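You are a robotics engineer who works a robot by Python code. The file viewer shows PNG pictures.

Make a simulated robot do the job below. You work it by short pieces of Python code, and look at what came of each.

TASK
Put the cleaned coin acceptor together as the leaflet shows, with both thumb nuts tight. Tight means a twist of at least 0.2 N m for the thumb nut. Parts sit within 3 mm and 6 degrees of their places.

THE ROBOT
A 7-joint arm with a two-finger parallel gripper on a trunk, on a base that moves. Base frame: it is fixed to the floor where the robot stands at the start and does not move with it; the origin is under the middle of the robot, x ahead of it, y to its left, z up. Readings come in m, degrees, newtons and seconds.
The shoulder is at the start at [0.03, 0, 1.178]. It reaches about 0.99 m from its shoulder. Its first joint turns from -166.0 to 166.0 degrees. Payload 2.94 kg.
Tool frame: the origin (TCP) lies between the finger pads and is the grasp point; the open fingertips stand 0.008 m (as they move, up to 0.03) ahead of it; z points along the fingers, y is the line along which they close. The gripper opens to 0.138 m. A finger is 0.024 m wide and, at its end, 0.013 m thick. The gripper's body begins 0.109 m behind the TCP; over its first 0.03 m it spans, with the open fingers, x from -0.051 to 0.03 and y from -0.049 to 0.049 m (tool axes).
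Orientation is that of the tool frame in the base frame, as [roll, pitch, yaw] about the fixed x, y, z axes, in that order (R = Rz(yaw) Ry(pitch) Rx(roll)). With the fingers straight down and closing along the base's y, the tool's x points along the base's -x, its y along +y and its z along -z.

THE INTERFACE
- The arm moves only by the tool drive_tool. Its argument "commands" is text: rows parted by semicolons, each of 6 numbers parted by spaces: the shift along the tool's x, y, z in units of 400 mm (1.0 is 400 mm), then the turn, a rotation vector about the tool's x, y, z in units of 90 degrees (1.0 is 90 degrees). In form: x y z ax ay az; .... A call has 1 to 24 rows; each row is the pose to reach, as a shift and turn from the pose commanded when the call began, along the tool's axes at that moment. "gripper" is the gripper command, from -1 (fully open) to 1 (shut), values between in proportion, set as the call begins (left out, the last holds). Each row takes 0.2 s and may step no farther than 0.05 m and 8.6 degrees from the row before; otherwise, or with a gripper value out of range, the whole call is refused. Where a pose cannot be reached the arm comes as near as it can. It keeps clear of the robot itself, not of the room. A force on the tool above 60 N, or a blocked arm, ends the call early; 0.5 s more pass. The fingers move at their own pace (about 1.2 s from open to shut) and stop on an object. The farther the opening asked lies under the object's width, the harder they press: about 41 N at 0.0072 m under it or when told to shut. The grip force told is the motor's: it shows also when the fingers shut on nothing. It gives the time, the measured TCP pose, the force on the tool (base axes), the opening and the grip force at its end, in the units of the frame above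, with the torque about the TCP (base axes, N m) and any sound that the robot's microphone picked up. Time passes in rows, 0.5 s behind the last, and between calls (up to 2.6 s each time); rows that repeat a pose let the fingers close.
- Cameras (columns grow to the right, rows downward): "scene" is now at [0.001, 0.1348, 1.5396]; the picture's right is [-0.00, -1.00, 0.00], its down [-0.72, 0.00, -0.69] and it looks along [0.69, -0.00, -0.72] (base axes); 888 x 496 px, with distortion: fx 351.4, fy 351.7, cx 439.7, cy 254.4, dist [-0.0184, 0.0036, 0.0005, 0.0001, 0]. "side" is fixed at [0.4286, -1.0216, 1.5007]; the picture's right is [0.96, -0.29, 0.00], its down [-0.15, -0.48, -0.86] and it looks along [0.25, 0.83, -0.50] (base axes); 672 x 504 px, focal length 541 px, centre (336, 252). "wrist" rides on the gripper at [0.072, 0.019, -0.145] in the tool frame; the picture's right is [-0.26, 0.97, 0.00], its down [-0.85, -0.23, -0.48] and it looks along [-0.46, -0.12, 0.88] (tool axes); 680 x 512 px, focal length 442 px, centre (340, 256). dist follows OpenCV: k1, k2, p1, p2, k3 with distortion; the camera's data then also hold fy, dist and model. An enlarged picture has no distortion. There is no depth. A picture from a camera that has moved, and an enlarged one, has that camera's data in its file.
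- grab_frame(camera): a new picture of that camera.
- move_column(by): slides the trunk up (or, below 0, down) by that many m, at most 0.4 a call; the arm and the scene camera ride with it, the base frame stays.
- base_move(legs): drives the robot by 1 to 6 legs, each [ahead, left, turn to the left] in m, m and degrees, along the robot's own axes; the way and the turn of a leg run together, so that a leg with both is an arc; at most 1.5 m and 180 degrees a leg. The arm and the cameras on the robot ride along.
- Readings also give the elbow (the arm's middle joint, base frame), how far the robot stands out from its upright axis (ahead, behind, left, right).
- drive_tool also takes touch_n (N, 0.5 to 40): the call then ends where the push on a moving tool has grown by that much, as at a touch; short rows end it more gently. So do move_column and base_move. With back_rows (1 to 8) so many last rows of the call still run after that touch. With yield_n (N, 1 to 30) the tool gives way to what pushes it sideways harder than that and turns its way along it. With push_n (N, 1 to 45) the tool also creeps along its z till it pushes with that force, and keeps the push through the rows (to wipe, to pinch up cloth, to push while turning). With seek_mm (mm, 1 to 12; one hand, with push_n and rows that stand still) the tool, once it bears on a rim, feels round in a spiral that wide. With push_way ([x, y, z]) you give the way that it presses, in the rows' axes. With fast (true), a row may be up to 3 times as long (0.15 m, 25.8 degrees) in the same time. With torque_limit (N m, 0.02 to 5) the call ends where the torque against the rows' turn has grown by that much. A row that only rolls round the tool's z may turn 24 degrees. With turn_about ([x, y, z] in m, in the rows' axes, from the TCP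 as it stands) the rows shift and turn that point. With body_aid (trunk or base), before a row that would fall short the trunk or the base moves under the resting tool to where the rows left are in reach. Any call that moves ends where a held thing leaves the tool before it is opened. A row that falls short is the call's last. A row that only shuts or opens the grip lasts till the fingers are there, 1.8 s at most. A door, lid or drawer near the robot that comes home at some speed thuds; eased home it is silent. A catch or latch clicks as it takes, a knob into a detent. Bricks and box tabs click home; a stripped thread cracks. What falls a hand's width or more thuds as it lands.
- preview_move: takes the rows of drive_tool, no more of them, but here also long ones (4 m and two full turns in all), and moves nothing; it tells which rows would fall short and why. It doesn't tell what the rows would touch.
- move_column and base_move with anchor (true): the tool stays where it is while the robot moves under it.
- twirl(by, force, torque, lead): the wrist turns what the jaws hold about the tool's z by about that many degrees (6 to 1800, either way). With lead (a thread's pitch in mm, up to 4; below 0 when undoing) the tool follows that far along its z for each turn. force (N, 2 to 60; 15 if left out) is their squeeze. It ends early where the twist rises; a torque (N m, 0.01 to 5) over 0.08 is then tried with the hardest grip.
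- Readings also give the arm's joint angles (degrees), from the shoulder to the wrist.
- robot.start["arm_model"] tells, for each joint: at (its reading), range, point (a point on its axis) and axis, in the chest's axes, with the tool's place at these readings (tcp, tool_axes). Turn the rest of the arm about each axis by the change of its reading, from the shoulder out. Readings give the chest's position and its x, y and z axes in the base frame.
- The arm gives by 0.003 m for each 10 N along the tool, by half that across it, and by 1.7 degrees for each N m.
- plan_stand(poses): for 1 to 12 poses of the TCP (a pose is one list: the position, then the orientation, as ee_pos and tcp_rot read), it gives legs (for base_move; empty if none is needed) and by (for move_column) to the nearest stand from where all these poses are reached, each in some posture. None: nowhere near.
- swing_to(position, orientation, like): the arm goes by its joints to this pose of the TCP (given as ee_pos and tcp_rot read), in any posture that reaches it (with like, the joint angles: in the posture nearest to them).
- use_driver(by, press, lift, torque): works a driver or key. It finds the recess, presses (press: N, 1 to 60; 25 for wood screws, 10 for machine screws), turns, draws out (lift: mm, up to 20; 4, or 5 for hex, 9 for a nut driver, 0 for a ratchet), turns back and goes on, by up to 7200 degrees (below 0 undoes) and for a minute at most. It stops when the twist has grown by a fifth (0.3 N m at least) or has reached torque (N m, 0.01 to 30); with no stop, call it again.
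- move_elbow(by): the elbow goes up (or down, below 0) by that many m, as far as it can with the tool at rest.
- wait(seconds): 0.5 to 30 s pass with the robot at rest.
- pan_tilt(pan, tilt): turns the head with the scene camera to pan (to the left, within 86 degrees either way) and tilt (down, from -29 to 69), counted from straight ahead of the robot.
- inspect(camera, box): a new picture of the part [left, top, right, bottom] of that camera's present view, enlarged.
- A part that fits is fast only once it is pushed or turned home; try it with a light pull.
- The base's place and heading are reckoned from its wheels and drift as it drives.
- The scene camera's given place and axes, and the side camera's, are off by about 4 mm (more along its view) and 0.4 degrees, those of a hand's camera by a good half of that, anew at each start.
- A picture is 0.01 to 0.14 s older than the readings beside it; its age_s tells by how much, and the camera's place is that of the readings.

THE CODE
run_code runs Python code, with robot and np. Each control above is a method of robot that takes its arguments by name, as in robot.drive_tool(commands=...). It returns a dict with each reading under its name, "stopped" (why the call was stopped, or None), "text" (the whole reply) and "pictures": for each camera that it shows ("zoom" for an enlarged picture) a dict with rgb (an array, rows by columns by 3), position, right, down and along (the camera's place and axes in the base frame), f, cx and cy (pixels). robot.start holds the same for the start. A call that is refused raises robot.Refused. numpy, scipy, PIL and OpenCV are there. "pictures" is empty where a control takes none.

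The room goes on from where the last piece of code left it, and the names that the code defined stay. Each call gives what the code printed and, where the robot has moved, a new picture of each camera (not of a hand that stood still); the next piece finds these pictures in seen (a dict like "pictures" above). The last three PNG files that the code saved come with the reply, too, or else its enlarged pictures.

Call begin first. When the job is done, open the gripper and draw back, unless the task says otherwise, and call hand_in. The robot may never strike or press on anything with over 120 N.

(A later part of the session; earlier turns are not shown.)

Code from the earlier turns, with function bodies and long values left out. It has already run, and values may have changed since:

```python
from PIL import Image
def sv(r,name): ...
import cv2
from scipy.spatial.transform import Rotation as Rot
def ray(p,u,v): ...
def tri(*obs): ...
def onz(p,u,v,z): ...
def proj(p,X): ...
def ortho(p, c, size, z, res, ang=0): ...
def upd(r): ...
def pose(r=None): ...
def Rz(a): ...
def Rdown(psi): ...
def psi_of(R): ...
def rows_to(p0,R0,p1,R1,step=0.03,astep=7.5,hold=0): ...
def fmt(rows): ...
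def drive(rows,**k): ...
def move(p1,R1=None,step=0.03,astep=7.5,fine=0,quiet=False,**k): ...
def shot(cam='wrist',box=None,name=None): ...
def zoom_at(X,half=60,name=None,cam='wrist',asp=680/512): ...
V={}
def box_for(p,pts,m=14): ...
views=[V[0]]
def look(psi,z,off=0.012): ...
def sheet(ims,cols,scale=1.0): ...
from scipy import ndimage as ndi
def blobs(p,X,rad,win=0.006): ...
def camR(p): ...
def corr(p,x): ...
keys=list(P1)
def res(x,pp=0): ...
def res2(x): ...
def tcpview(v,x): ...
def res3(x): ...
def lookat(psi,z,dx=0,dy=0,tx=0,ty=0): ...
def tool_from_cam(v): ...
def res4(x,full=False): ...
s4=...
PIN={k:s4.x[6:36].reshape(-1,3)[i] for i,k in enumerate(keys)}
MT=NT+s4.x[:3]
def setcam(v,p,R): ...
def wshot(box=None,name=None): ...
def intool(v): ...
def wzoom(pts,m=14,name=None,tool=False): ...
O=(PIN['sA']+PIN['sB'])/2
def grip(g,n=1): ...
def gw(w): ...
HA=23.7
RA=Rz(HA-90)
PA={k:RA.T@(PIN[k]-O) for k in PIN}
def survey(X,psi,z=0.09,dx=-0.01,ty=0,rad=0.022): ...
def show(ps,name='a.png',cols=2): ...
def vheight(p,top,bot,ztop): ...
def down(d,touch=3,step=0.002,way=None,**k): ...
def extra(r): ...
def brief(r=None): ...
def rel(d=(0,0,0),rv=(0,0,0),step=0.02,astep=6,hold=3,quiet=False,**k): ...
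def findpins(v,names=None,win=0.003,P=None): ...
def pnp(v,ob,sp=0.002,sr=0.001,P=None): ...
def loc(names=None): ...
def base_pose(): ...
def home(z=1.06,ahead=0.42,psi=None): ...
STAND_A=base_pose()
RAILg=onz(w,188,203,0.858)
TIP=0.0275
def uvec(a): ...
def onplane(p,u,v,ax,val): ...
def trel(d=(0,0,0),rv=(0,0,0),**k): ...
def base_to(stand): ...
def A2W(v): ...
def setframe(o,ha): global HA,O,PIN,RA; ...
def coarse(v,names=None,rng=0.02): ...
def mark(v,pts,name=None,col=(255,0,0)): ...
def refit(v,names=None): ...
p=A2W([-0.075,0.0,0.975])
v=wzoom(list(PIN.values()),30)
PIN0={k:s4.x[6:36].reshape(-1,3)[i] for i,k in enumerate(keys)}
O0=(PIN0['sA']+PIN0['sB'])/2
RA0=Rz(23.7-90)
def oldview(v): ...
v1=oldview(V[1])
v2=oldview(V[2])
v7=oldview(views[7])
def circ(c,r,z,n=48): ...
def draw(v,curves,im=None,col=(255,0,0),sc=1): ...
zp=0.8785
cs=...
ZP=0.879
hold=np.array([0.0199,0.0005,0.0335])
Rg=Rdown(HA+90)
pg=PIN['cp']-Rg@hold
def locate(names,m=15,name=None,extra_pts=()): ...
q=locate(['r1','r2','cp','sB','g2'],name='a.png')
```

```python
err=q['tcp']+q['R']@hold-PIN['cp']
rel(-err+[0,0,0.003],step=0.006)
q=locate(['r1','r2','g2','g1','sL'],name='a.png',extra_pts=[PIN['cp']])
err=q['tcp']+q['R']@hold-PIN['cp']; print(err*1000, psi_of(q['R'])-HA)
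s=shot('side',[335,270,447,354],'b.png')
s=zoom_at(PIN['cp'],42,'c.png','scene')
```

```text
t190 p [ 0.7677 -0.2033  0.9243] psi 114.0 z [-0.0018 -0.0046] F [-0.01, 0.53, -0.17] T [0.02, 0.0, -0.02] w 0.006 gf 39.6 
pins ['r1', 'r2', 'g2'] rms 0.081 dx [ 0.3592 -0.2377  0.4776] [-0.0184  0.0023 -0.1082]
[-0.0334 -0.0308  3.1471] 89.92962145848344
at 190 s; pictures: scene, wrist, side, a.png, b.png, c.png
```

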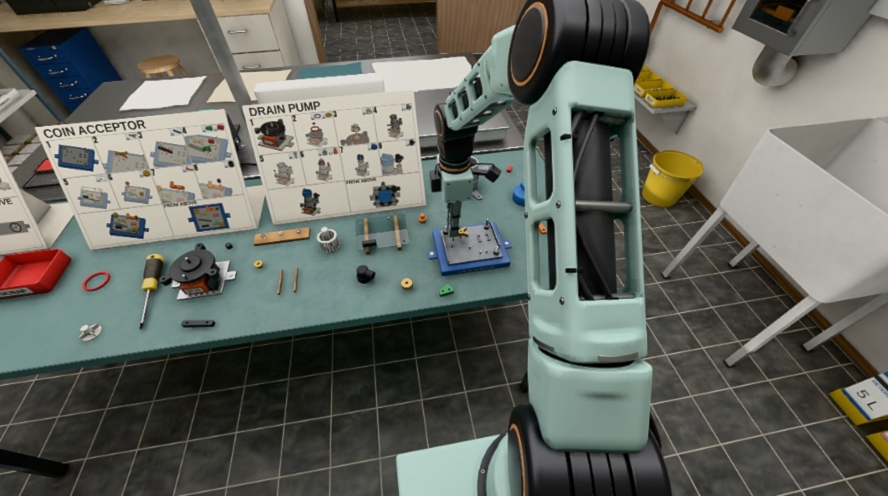

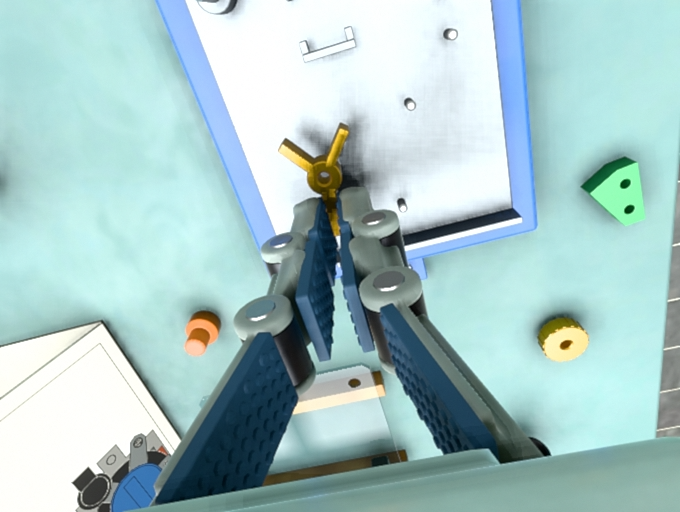

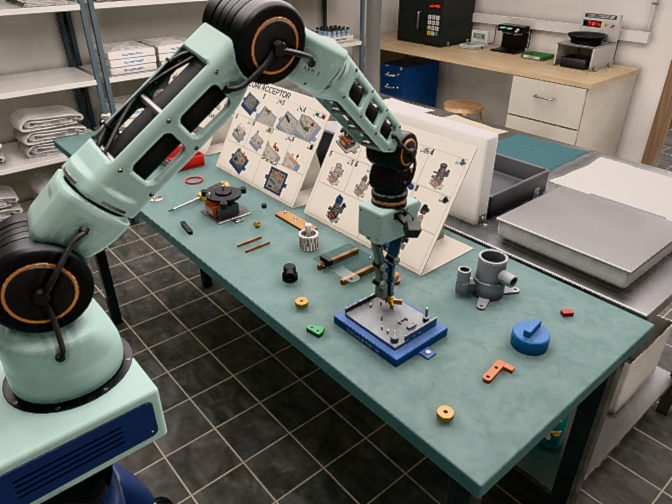

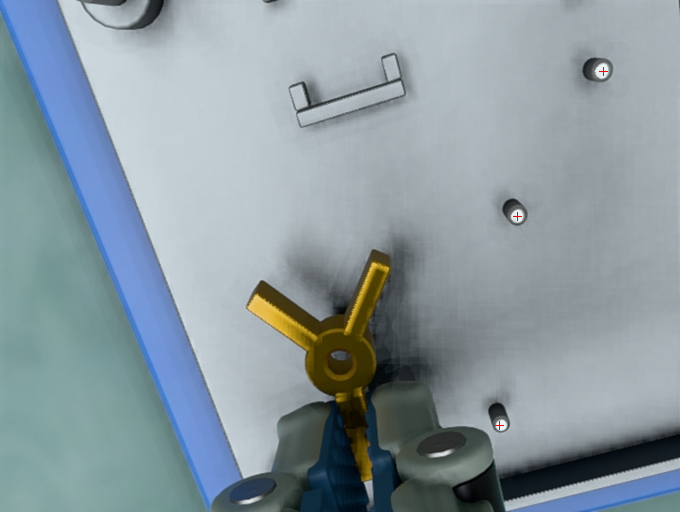

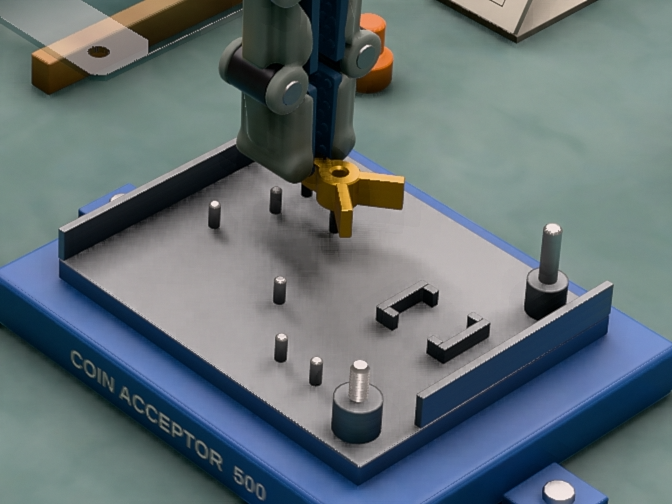

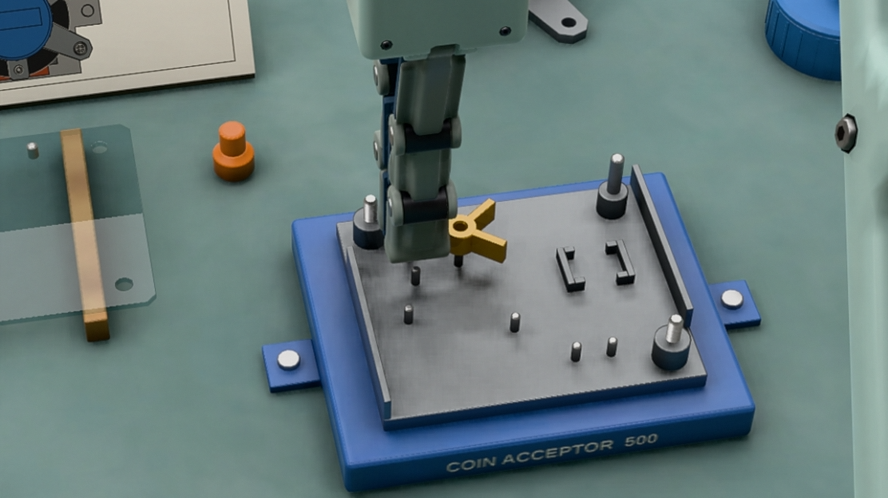

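```python
r=down(0.011,3,0.0007)
q=locate(['r1','r2','g2'],name='a.png',extra_pts=[PIN['cp'],PIN['sB']])
err=q['tcp']+q['R']@hold-PIN['cp']; print(err*1000, psi_of(q['R'])-HA)
s=shot('side',[335,270,447,354],'b.png')
s=zoom_at(PIN['cp'],42,'c.png','scene')
```

```text
>> stopped in row 16: the force on the tool changed by as much as was asked; the commanded pose now lies on the row's line, as far along as the tool got
t194 p [ 0.7681 -0.2039  0.914 ] psi 114.0 z [-0.0018 -0.0046] F [-1.1, -0.2, -0.1] T [0.05, 0.02, 0.01] w 0.006 gf 40.1 STOP
pins ['r1', 'r2', 'g2'] rms 0.084 dx [0.1736 0.0517 0.213 ] [-0.0202  0.0023 -0.1075]
[-0.3925 -0.0512 -6.1181] 89.97040232815068
at 194 s; pictures: scene, wrist, side, a.png, b.png, c.png
```

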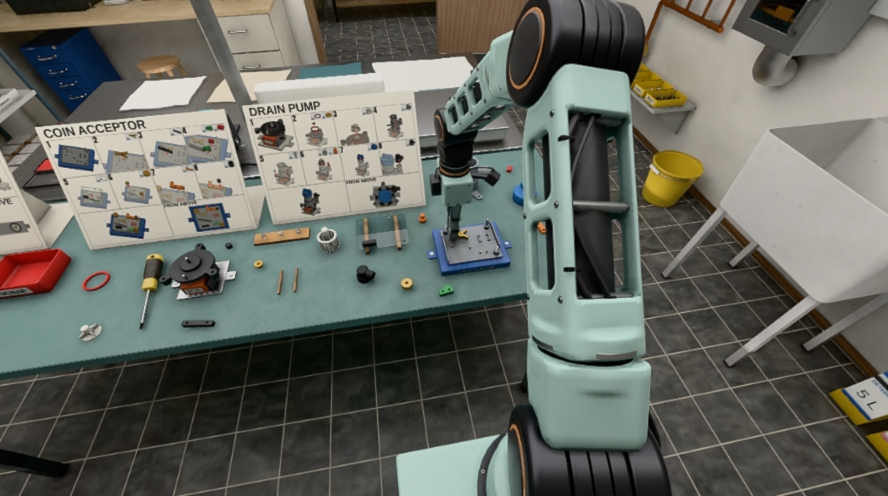

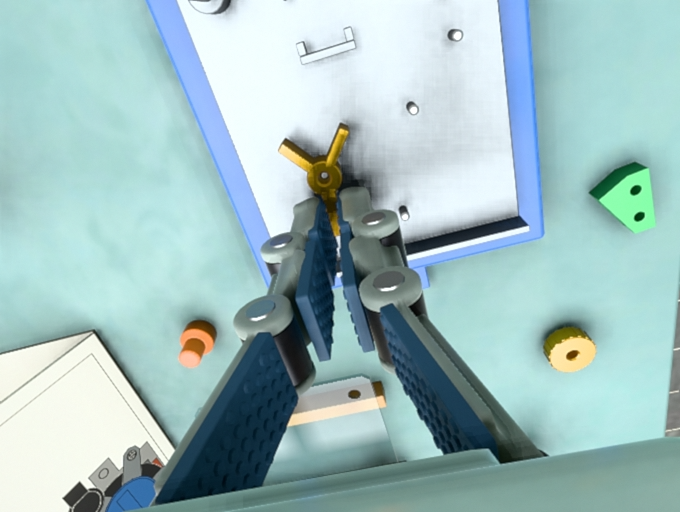

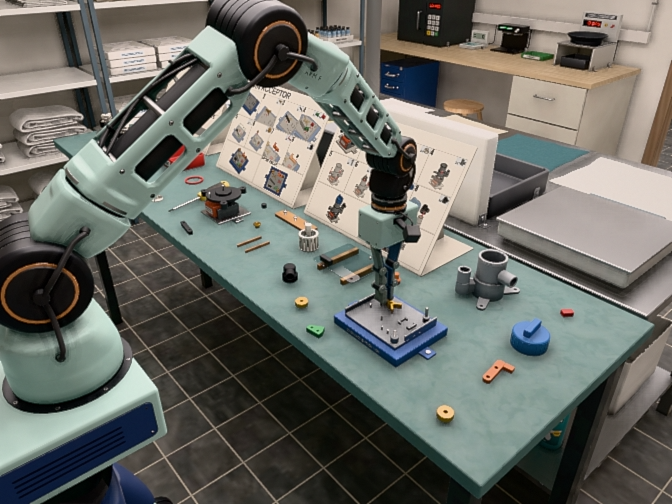

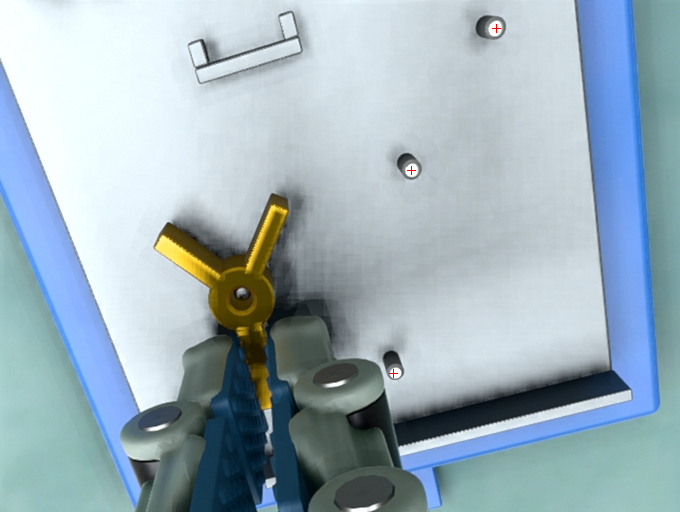

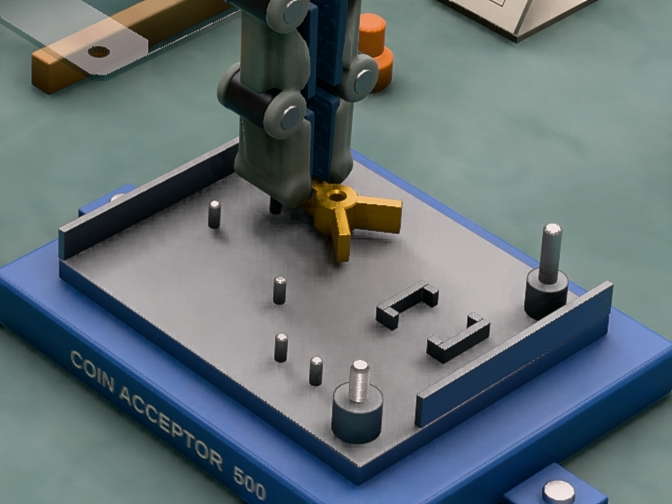

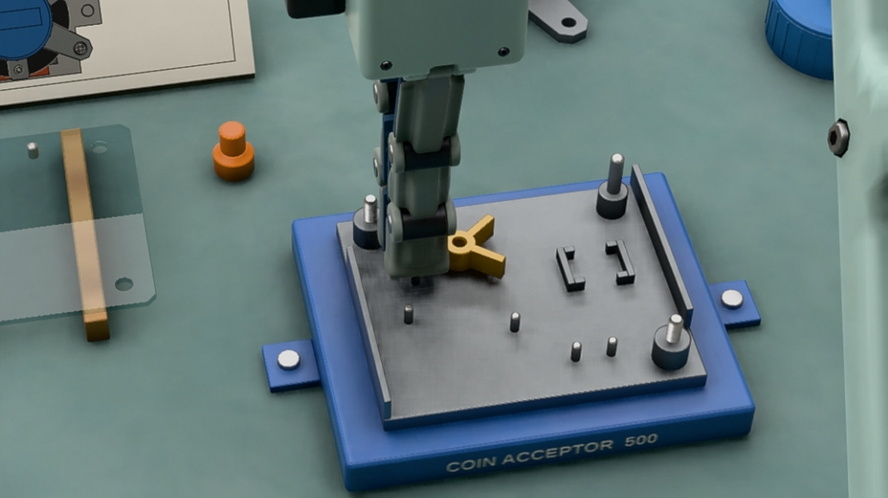

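```python
rel([0,0,0.0008])
r=grip(gw(0.0098),4); brief(r)
rel([0,0,0.025],step=0.003)
grip(gw(0.07),2)
move(A2W([-0.03,0.02,0.965]),HA+90); rel()
q=locate(['r1','r2','g2','c1','c2','sB'],name='a.png',extra_pts=[PIN['cp']])
s=shot('side',[335,270,447,354],'b.png')
```

```text
t195 p [ 0.7686 -0.2034  0.9143] psi 113.8 z [-0.0025 -0.003 ] F [-0.8, -0.2, -0.21] T [0.01, 0.07, -0.05] w 0.006 gf 39.8 
t196 p [ 0.7675 -0.2024  0.9173] psi 113.8 z [-0.0016 -0.0007] F [-1.06, -0.65, 2.02] T [0.04, -0.03, -0.02] w 0.0096 gf 0.1 
t198 p [ 0.7676 -0.2022  0.9405] psi 113.8 z [-0.0025 -0.003 ] F [0.13, -0.01, -0.05] T [-0.01, 0.0, 0.01] w 0.0099 gf 0.1 
t200 p [ 0.7699 -0.2156  0.9648] psi 114.0 z [0.0034 0.0053] F [0.9, -0.3, -0.3] T [0.04, -0.02, 0.01] w 0.0703 gf 0.3 
t201 p [ 0.7701 -0.2157  0.9646] psi 114.0 z [0.0034 0.0053] F [-0.15, -0.23, -0.08] T [-0.03, 0.03, -0.02] w 0.0703 gf 0.3 
pins ['r1', 'r2', 'g2', 'c1', 'c2', 'sB'] rms 0.071 dx [ 0.785   0.3348 -0.3305] [-0.0421  0.0582 -0.2995]
at 201 s; pictures: scene, wrist, side, a.png, b.png
```

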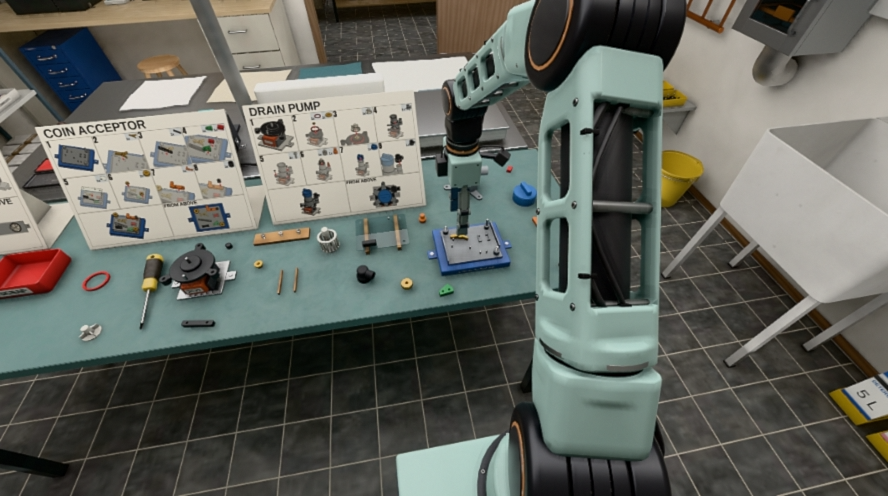

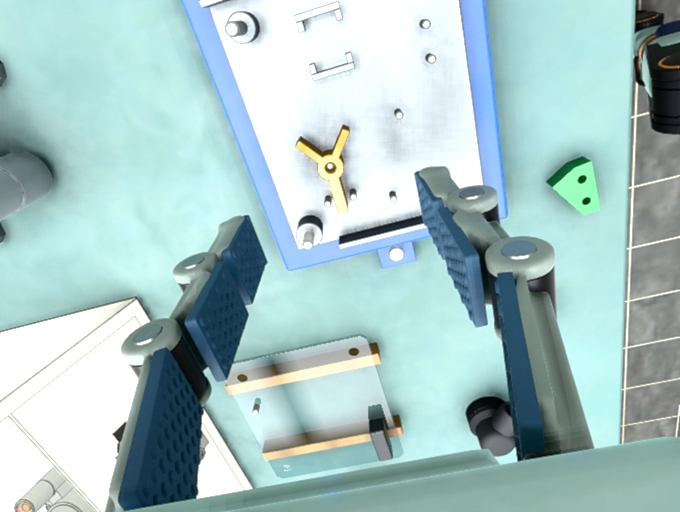

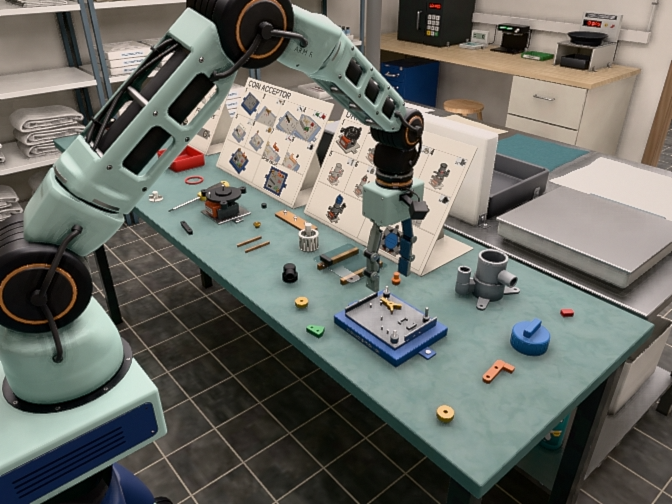

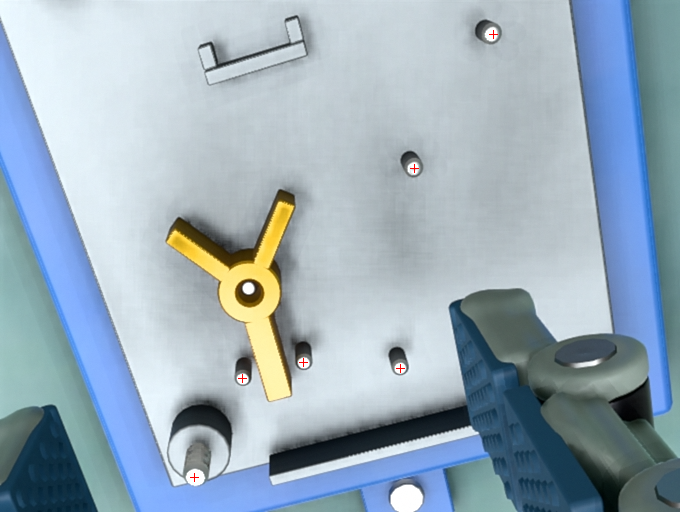

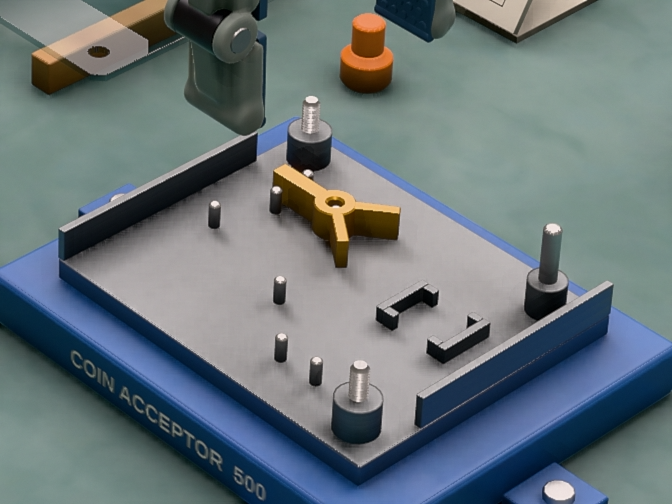

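```python
def W2A(X): return RA.T@(np.array(X)-O)
h=W2A(onz(q,249,293,ZP+0.0107)); e=W2A(onz(q,281,399,ZP+0.0107)); print(h*1000,e*1000,np.degrees(np.arctan2(*(h-e)[[1,0]])))
setframe(O,HA+0.15)
home()
r=upd(robot.base_move(legs=[[0,0.5,0]])); print(r['robot x, y, heading'])
w=wshot(name='a.png'); print(proj(w,RAILg))
```

```text
[-20.5456  21.9068 889.7   ] [-46.2172  21.7387 889.7   ] 0.3751702068624597
t206 p [ 0.6154 -0.2604  1.0602] psi 24.6 z [ 0.0007 -0.0016] F [0.4, 0.3, 0.5] T [-0.03, 0.02, -0.03] w 0.0703 gf 0.0 
[0.0276, 0.0087, 24.6]
[444.2452 154.0222]
at 210 s; pictures: scene, wrist, side, a.png
```

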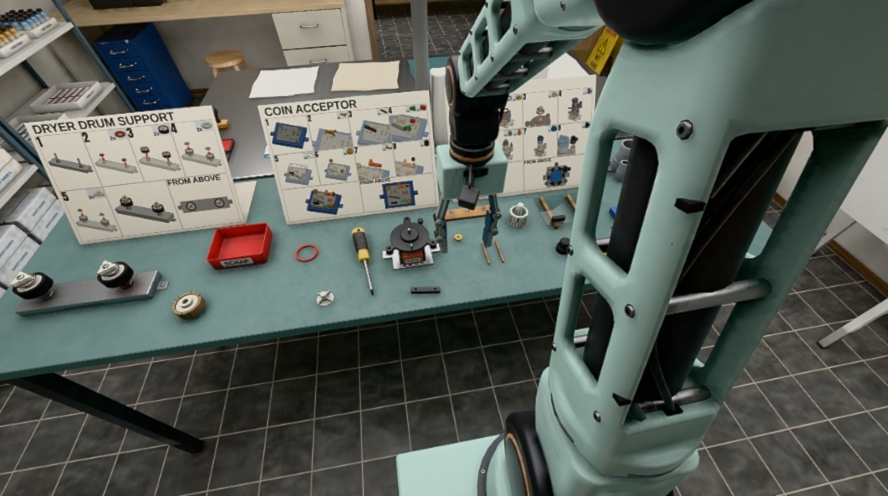

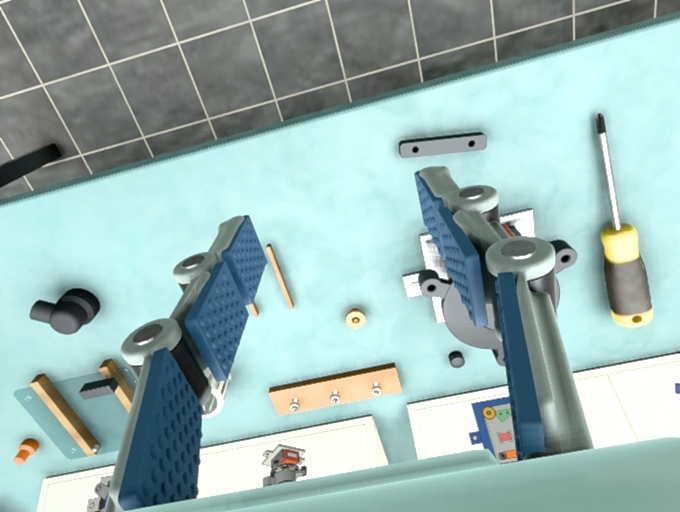

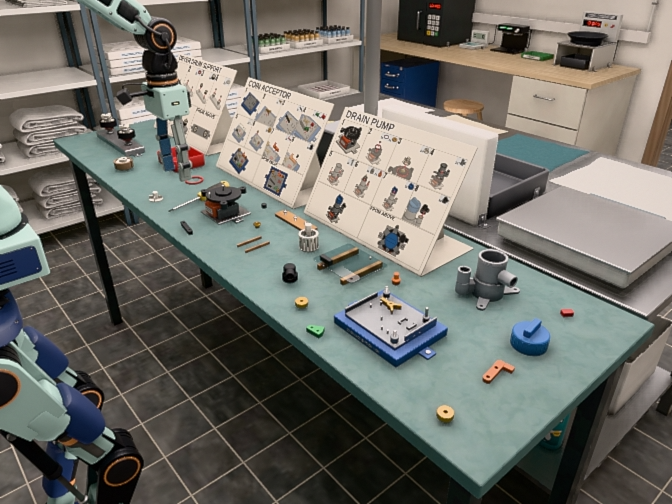

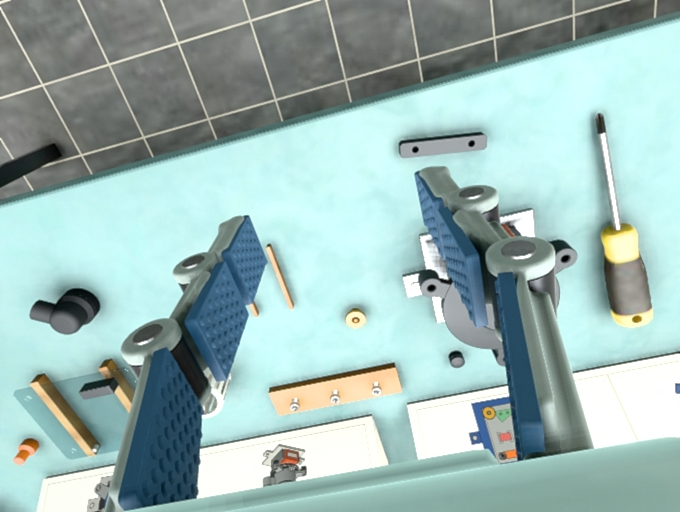

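```python
X=onz(w,443,146,0.861); print(X); CAPg=onz(w,456,359,0.86); print(CAPg)
cp0=wzoom([CAPg],20)
RL=[survey(X,a,0.125,-0.02,rad=0.038) for a in (-30,24,100)]
show(RL+[cp0])
r=robot.inspect(camera="scene", box=[380,95,440,185]); sv(r,'b.png')
```

```text
[0.4107 0.2745 0.861 ]
[0.6197 0.3479 0.86  ]
at 218 s; pictures: scene, wrist, side, a.png, b.png
```

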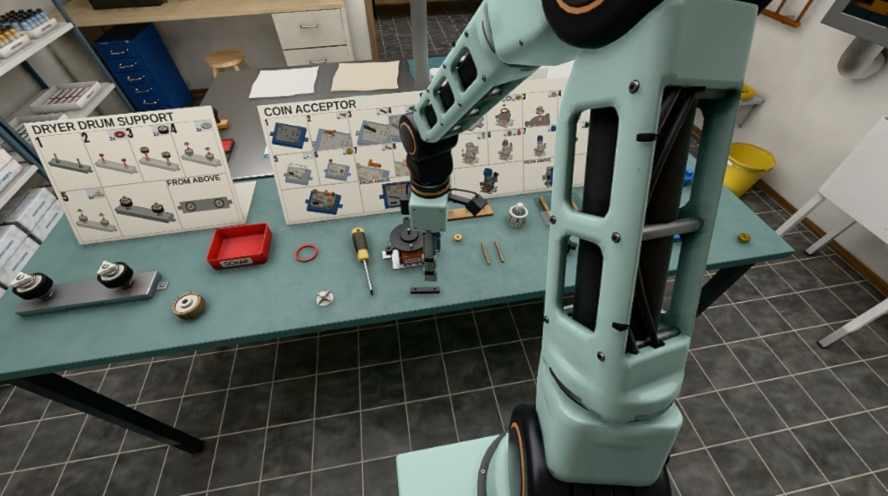

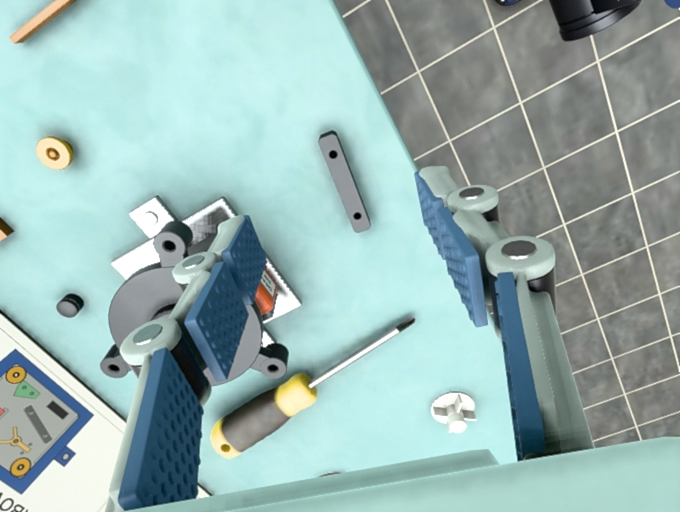

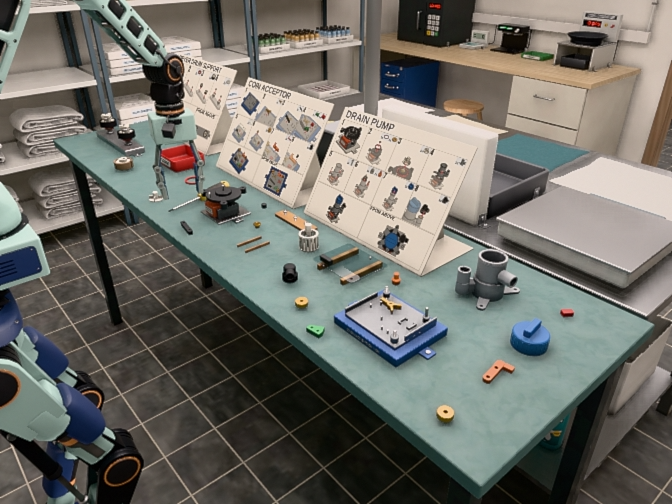

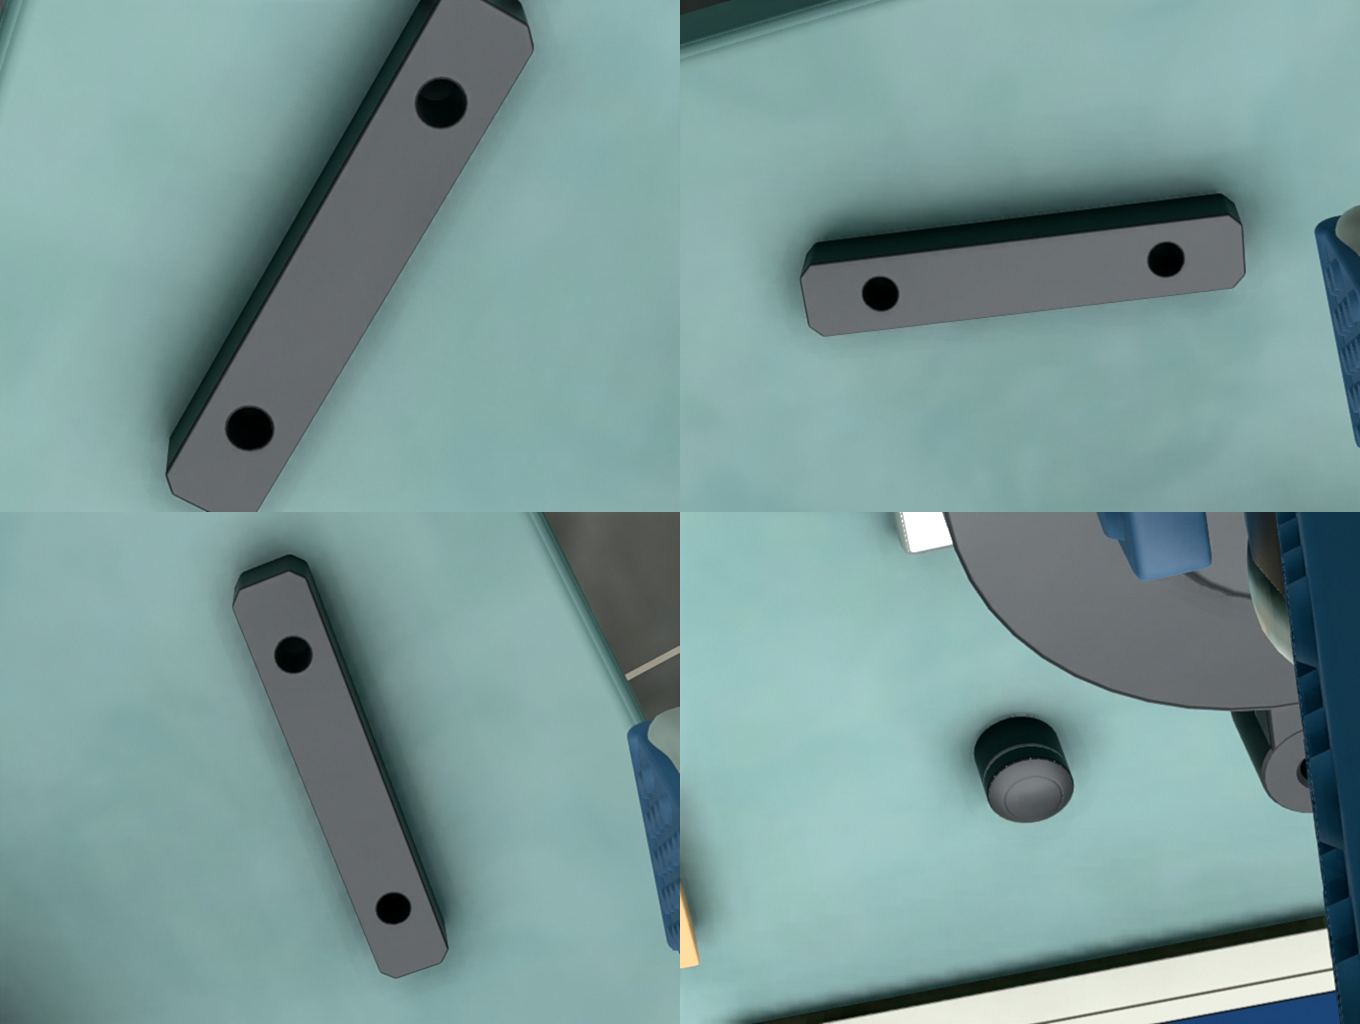

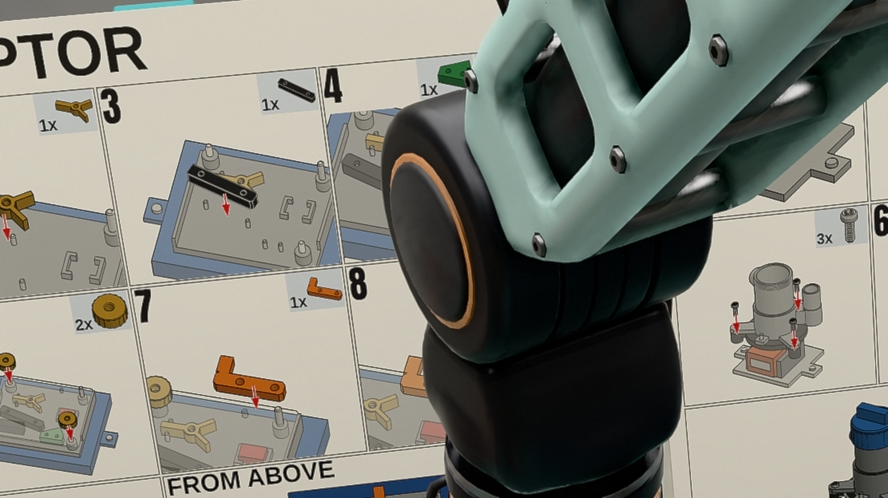

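```python
ha,e1=tri((RL[0],441,102.5),(RL[1],1166-680,259),(RL[2],393.5,908-512)); hb,e2=tri((RL[0],249.5,428),(RL[1],880.5-680,293.5),(RL[2],293.5,654.5-512))
print(ha,hb,e1,e2,np.linalg.norm(ha-hb),np.linalg.norm(PIN['r1']-PIN['r2']))
ar=np.degrees(np.arctan2(*(ha-hb)[[1,0]])); print(ar)
print('w',np.linalg.norm(onz(RL[1],1227-680,215,0.8612)-onz(RL[1],1233-680,288,0.8612)),'hole',np.linalg.norm(onz(RL[1],862-680,293.5,0.8612)-onz(RL[1],899-680,293.5,0.8612)))
gp=(ha+hb)/2
move([gp[0],gp[1],0.97],ar); grip(gw(0.026),2)
move([gp[0],gp[1],0.896],ar,step=0.015); rel()
w=wzoom([[0.038,0,0.035],[-0.038,0,0.02],[0,0.025,0.03],[0,-0.025,0.03]],5,'a.png',tool=True)
```

```text
[0.4045 0.2956 0.8624] [0.4164 0.2535 0.8625] [0.0004672149150931969, 0.0004019262835338028, 0.0005950133999491657] [0.00047953824620061415, 0.00043307213155080015, 0.000572347727471605] 0.04372700958528586 0.04375798581930035
105.77584857727511
w 0.011664426891789965 hole 0.005683730922851379
t219 p [0.4102 0.2752 0.9707] psi 106.1 z [-0.001   0.0034] F [-0.3, 0.0, -0.4] T [-0.01, -0.03, 0.02] w 0.0703 gf 0.0 
t222 p [0.4113 0.2741 0.8941] psi 105.4 z [0.0008 0.0038] F [-1.0, -0.6, 0.3] T [-0.01, -0.02, -0.01] w 0.0262 gf 0.0 
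t222 p [0.4113 0.2742 0.8942] psi 105.4 z [0.0008 0.0038] F [-0.12, -0.08, -0.05] T [-0.01, 0.03, 0.01] w 0.0262 gf 0.0
at 223 s; pictures: scene, wrist, side, a.png
```

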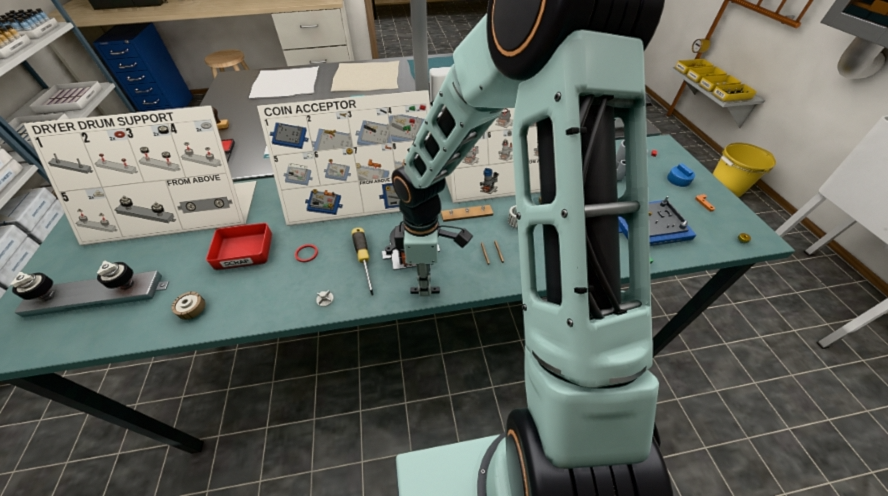

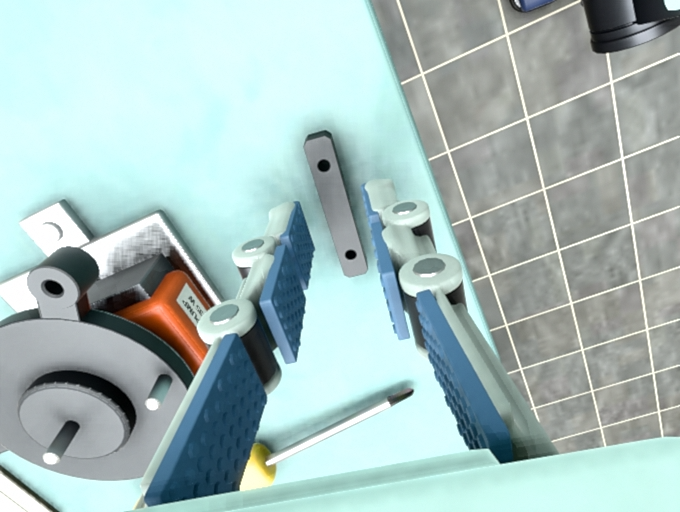

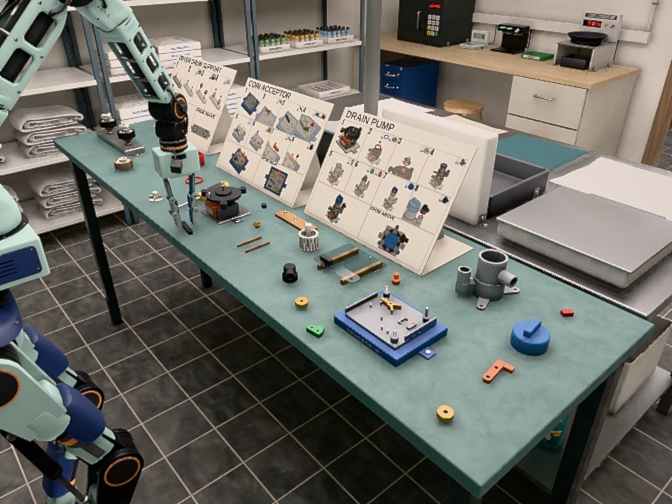

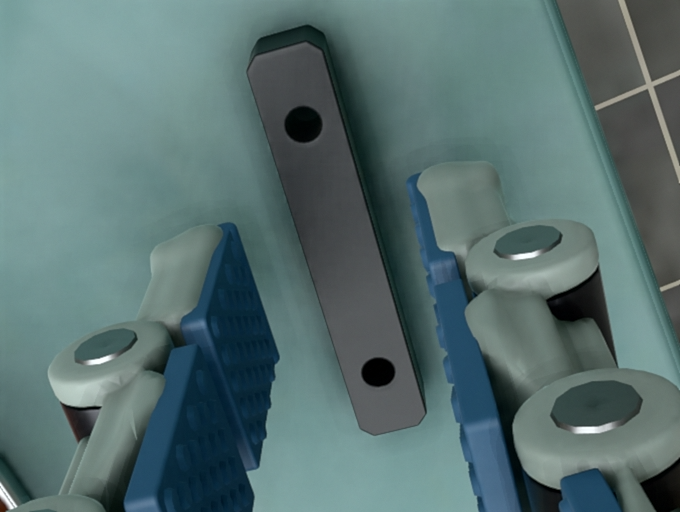

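```python
def two(t,a,b,L):
    z=0.03
    for i in range(6):
        A=onplane(t,*a,2,z);B=onplane(t,*b,2,z); z=MT[2]+(z-MT[2])*L/np.linalg.norm(A-B)
    return onplane(t,*a,2,z),onplane(t,*b,2,z)
def darkc(v,u,vv,rpx,ch=None,frac=0.5):
    g=v['rgb'].astype(float); g=g.mean(2) if ch is None else g[...,ch]
    # edge points along rays, then ellipse fit
    for it in range(2):
        pts=[]
        for a in np.linspace(0,2*np.pi,60,endpoint=False):
            rr=np.linspace(0.7*rpx,1.35*rpx,50); pr=ndi.map_coordinates(ndi.gaussian_filter(g,0.8) if False else g,[vv+rr*np.sin(a),u+rr*np.cos(a)],order=1)
            d=ndi.gaussian_filter1d(pr,2,order=1,mode='nearest'); j=d.argmax(); pts.append((u+rr[j]*np.cos(a),vv+rr[j]*np.sin(a)))
        pts=np.array(pts,np.float32); el=cv2.fitEllipse(pts)
        for k in range(2):
            c=np.array(el[0]); th=np.radians(el[2]); d=(pts-c)@np.array([[np.cos(th),-np.sin(th)],[np.sin(th),np.cos(th)]]); rn=np.abs(np.hypot(d[:,0]/el[1][0]*2,d[:,1]/el[1][1]*2)-1)
            el=cv2.fitEllipse(pts[rn<=np.percentile(rn,80)])
        u,vv=el[0]
    return np.array([u,vv]),el[1]
a_,_=darkc(w,303.5,124,18); b_,_=darkc(w,378,372,16); print(a_,b_)
LR=np.linalg.norm(PIN['r1']-PIN['r2'])
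A,B=two(intool(w),a_,b_,LR); print(A,B,w['tcp'])
m=(A+B)/2; ang=np.degrees(np.arctan2(*(A-B)[[1,0]]))
trel([m[0],m[1],0.005],[0,0,ang])
trel([0,0,m[2]+0.0107-0.0028-TIP-0.005],step=0.002,touch_n=4)
r=grip(1,3); brief(r)
rel([0,0,0.02],step=0.004)
w=wzoom([[0.038,0,0.025],[-0.038,0,0.02],[0,0.025,0.03],[0,-0.025,0.03]],5,'a.png',tool=True)
```

```text
[302.9472 124.0023] [377.7517 371.7397]
[0.0216 0.0004 0.0344] [-0.0222  0.0006  0.0344] [0.4111 0.2739 0.8948]
t223 p [0.4101 0.2734 0.8917] psi 106.0 z [0.0012 0.0022] F [0.01, -0.19, -0.08] T [0.01, 0.0, -0.04] w 0.0262 gf 0.0 
t225 p [0.4114 0.2749 0.8807] psi 106.0 z [0.0012 0.0022] F [-0.02, -0.16, -0.07] T [-0.01, 0.02, 0.01] w 0.0266 gf 0.1 
t226 p [0.4114 0.2749 0.8807] psi 106.0 z [0.0012 0.0022] F [-0.09, -0.05, -0.04] T [-0.03, 0.02, -0.02] w 0.0123 gf 41.1 
t228 p [0.4119 0.2749 0.9015] psi 106.0 z [0.0012 0.0022] F [-0.11, -0.21, -0.07] T [0.01, -0.02, 0.03] w 0.0123 gf 41.2
at 228 s; pictures: scene, wrist, side, a.png
```

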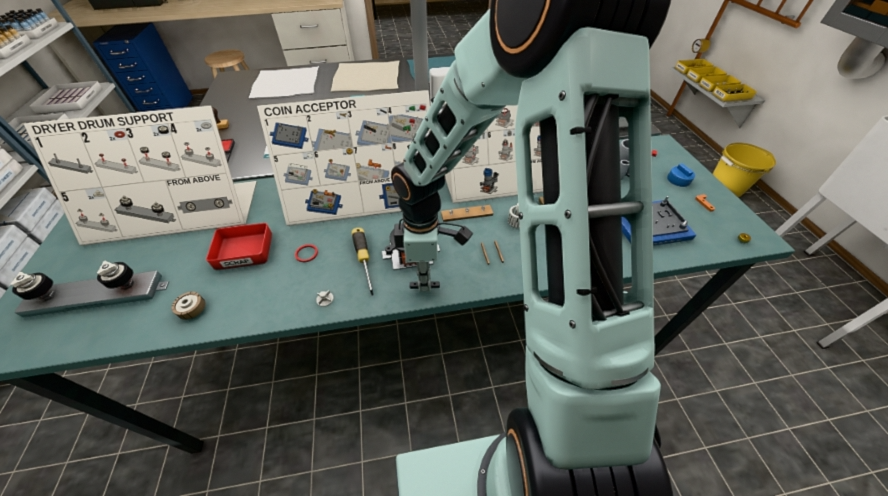

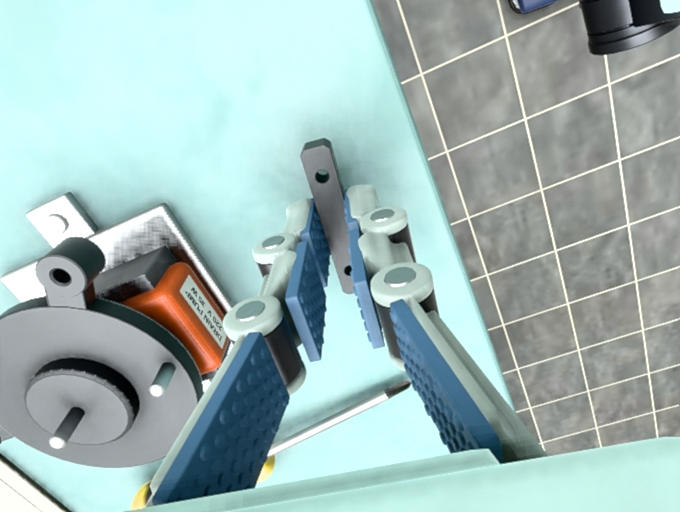

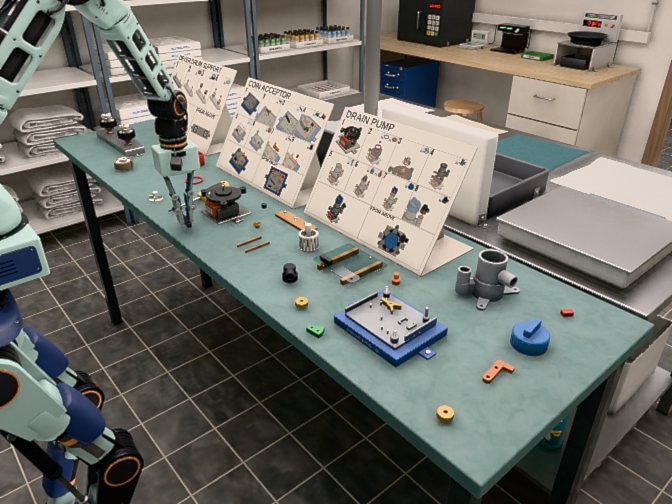

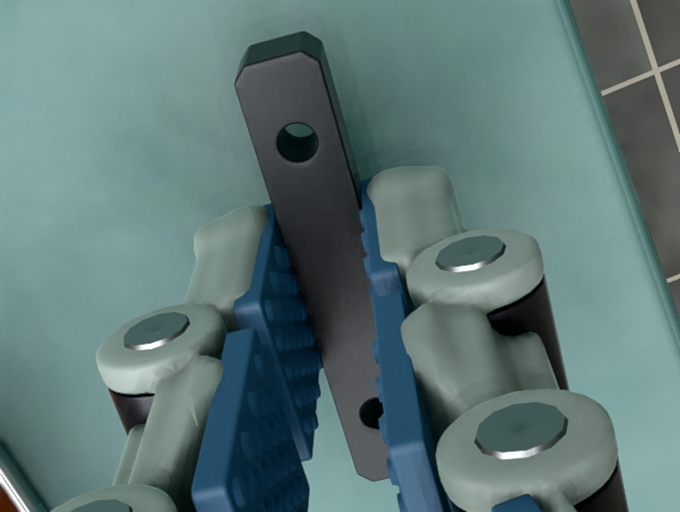

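```python
A,B=two(intool(w),(297.4,142.4),(376.3,413.3),LR); print(A,B)
holdR=(A+[0,0,0.0107],B+[0,0,0.0107])
home(psi=70)
base_to(STAND_A)
p=A2W([-0.075,0.0,0.975]); move(p,HA+90); rel()
v=wzoom(list(PIN.values()),30); coarse(v); refit(v); mark(v,PIN.values(),'a.png'); print(O,HA)
```

```text
[0.0217 0.0003 0.0198] [-0.0221 -0.0001  0.0198]
t231 p [0.4087 0.183  1.0587] psi 70.0 z [ 0.0009 -0.0078] F [0.1, 0.3, 0.0] T [-0.04, -0.01, -0.01] w 0.0123 gf 41.0 
[0.2364, -0.4398, 24.8] None
t238 p [ 0.7338 -0.1783  0.9749] psi 114.2 z [-0.0009 -0.0023] F [-0.4, 0.2, -0.3] T [0.0, -0.03, 0.01] w 0.0123 gf 40.8 
t239 p [ 0.7341 -0.1783  0.9749] psi 114.2 z [-0.0009 -0.0023] F [0.19, -0.23, -0.24] T [0.0, 0.01, -0.02] w 0.0123 gf 40.8 
coarse [150.      0.     -0.001   0.5  ]
n ['r1', 'r2', 'c1', 'c2', 'cp', 'sB'] rms 0.019 dx [-0.174  -0.1501  0.5098] da -0.07
[ 0.7639 -0.2499  0.    ] 24.59751474143656
at 239 s; pictures: scene, wrist, side, a.png
```

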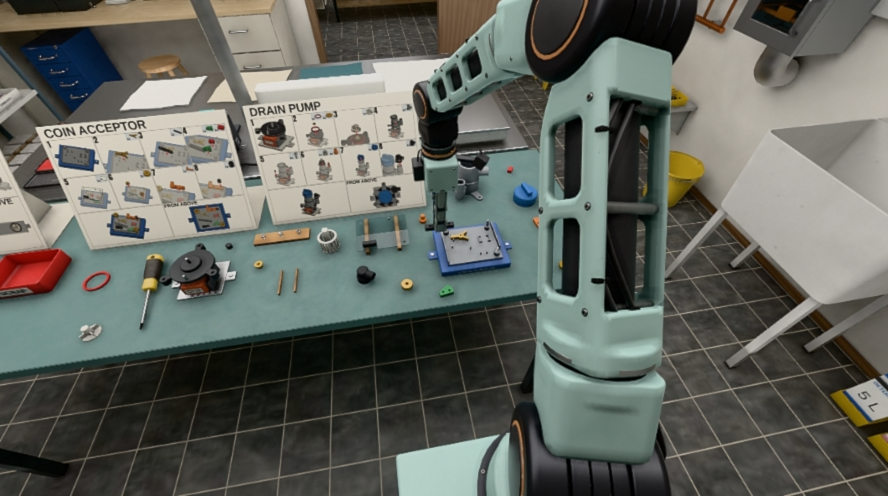

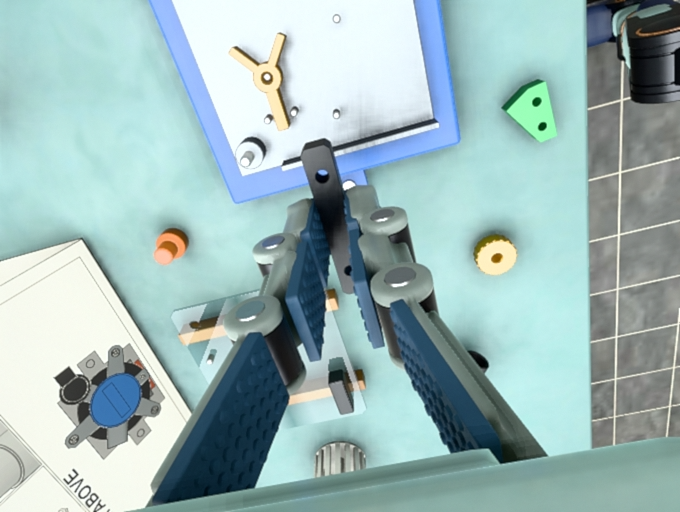

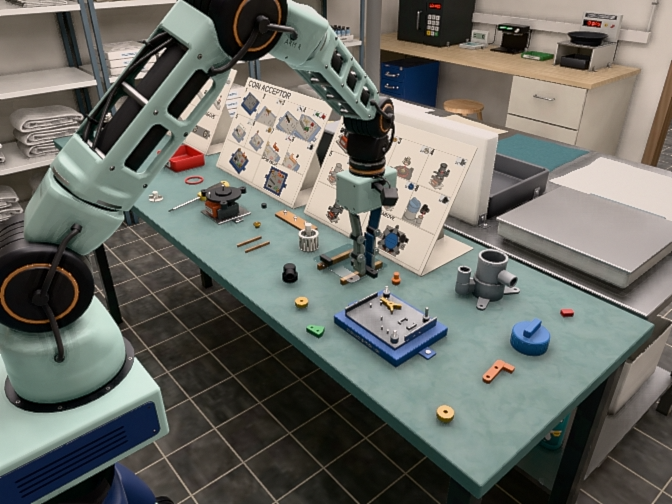

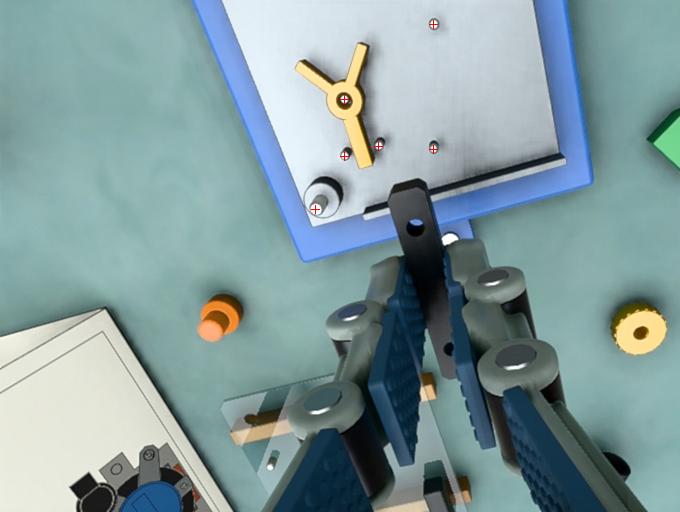

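```python
def ang2(v): return np.degrees(np.arctan2(v[1],v[0]))
def wrap(a): return (a+180)%360-180
def goal(holds,tg):
    a=wrap(ang2(tg[0]-tg[1])-ang2(Rdown(0)@(holds[0]-holds[1]))); R=Rdown(a)
    return np.mean(tg,0)-R@np.mean(holds,0),R
def errs(q,holds,tg):
    Wp=[q['tcp']+q['R']@h for h in holds]; e=[RA.T@(a-b)*1000 for a,b in zip(Wp,tg)]
    print('err (acceptor axes, mm)',*[np.round(x,2) for x in e],'tilt',np.round(np.degrees(q['R'][:2,2]),2)); return e
def correct(q,pg,Rg,gap,**k):
    rv=Rot.from_matrix(Rg@q['R'].T).as_rotvec(degrees=True)
    return rel(pg+[0,0,gap]-q['tcp'],rv,**{'step':0.006,**k})
tg=[PIN['r1'],PIN['r2']]; pg,Rg=goal(holdR,tg); print(pg,psi_of(Rg))
move(pg+[0,0,0.022],Rg); rel()
nm=['g1','g2','cp','c1','c2','sB','sL','sA']
q=locate(nm); errs(q,holdR,tg)
correct(q,pg,Rg,0.006)
q=locate(nm,name='a.png'); errs(q,holdR,tg)
s=shot('side',[335,270,447,354],'b.png')
s=zoom_at(PIN['r1'],42,'c.png','scene')
```

```text
[ 0.7425 -0.2314  0.918 ] 99.1487661818594
t240 p [ 0.7412 -0.231   0.9405] psi 98.9 z [-0.0037  0.0012] F [-0.2, -0.6, 1.4] T [0.0, 0.01, -0.03] w 0.0123 gf 40.7 
t241 p [ 0.7412 -0.231   0.9406] psi 99.0 z [-0.0037  0.0012] F [0.23, 0.04, -0.12] T [-0.02, 0.01, -0.01] w 0.0123 gf 40.7 
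pins ['g1', 'g2', 'cp', 'sL'] rms 0.030 dx [ 0.9145 -0.585   0.0743] [-0.0158 -0.003  -0.0402]
err (acceptor axes, mm) [ 0.23 -0.44 22.88] [ 0.26 -0.33 22.93] tilt [-0.25  0.08]
t242 p [ 0.7414 -0.232   0.9243] psi 99.0 z [0.0049 0.0025] F [-0.04, -0.28, -0.12] T [-0.01, -0.02, 0.01] w 0.0123 gf 40.7 
pins ['g1', 'g2', 'cp', 'sL'] rms 0.021 dx [-0.3454 -0.0478  0.1496] [ 0.0138  0.0069 -0.0351]
err (acceptor axes, mm) [-0.07 -1.61  6.36] [-0.04 -1.49  6.43] tilt [0.26 0.16]
at 242 s; pictures: scene, wrist, side, a.png, b.png, c.png
```

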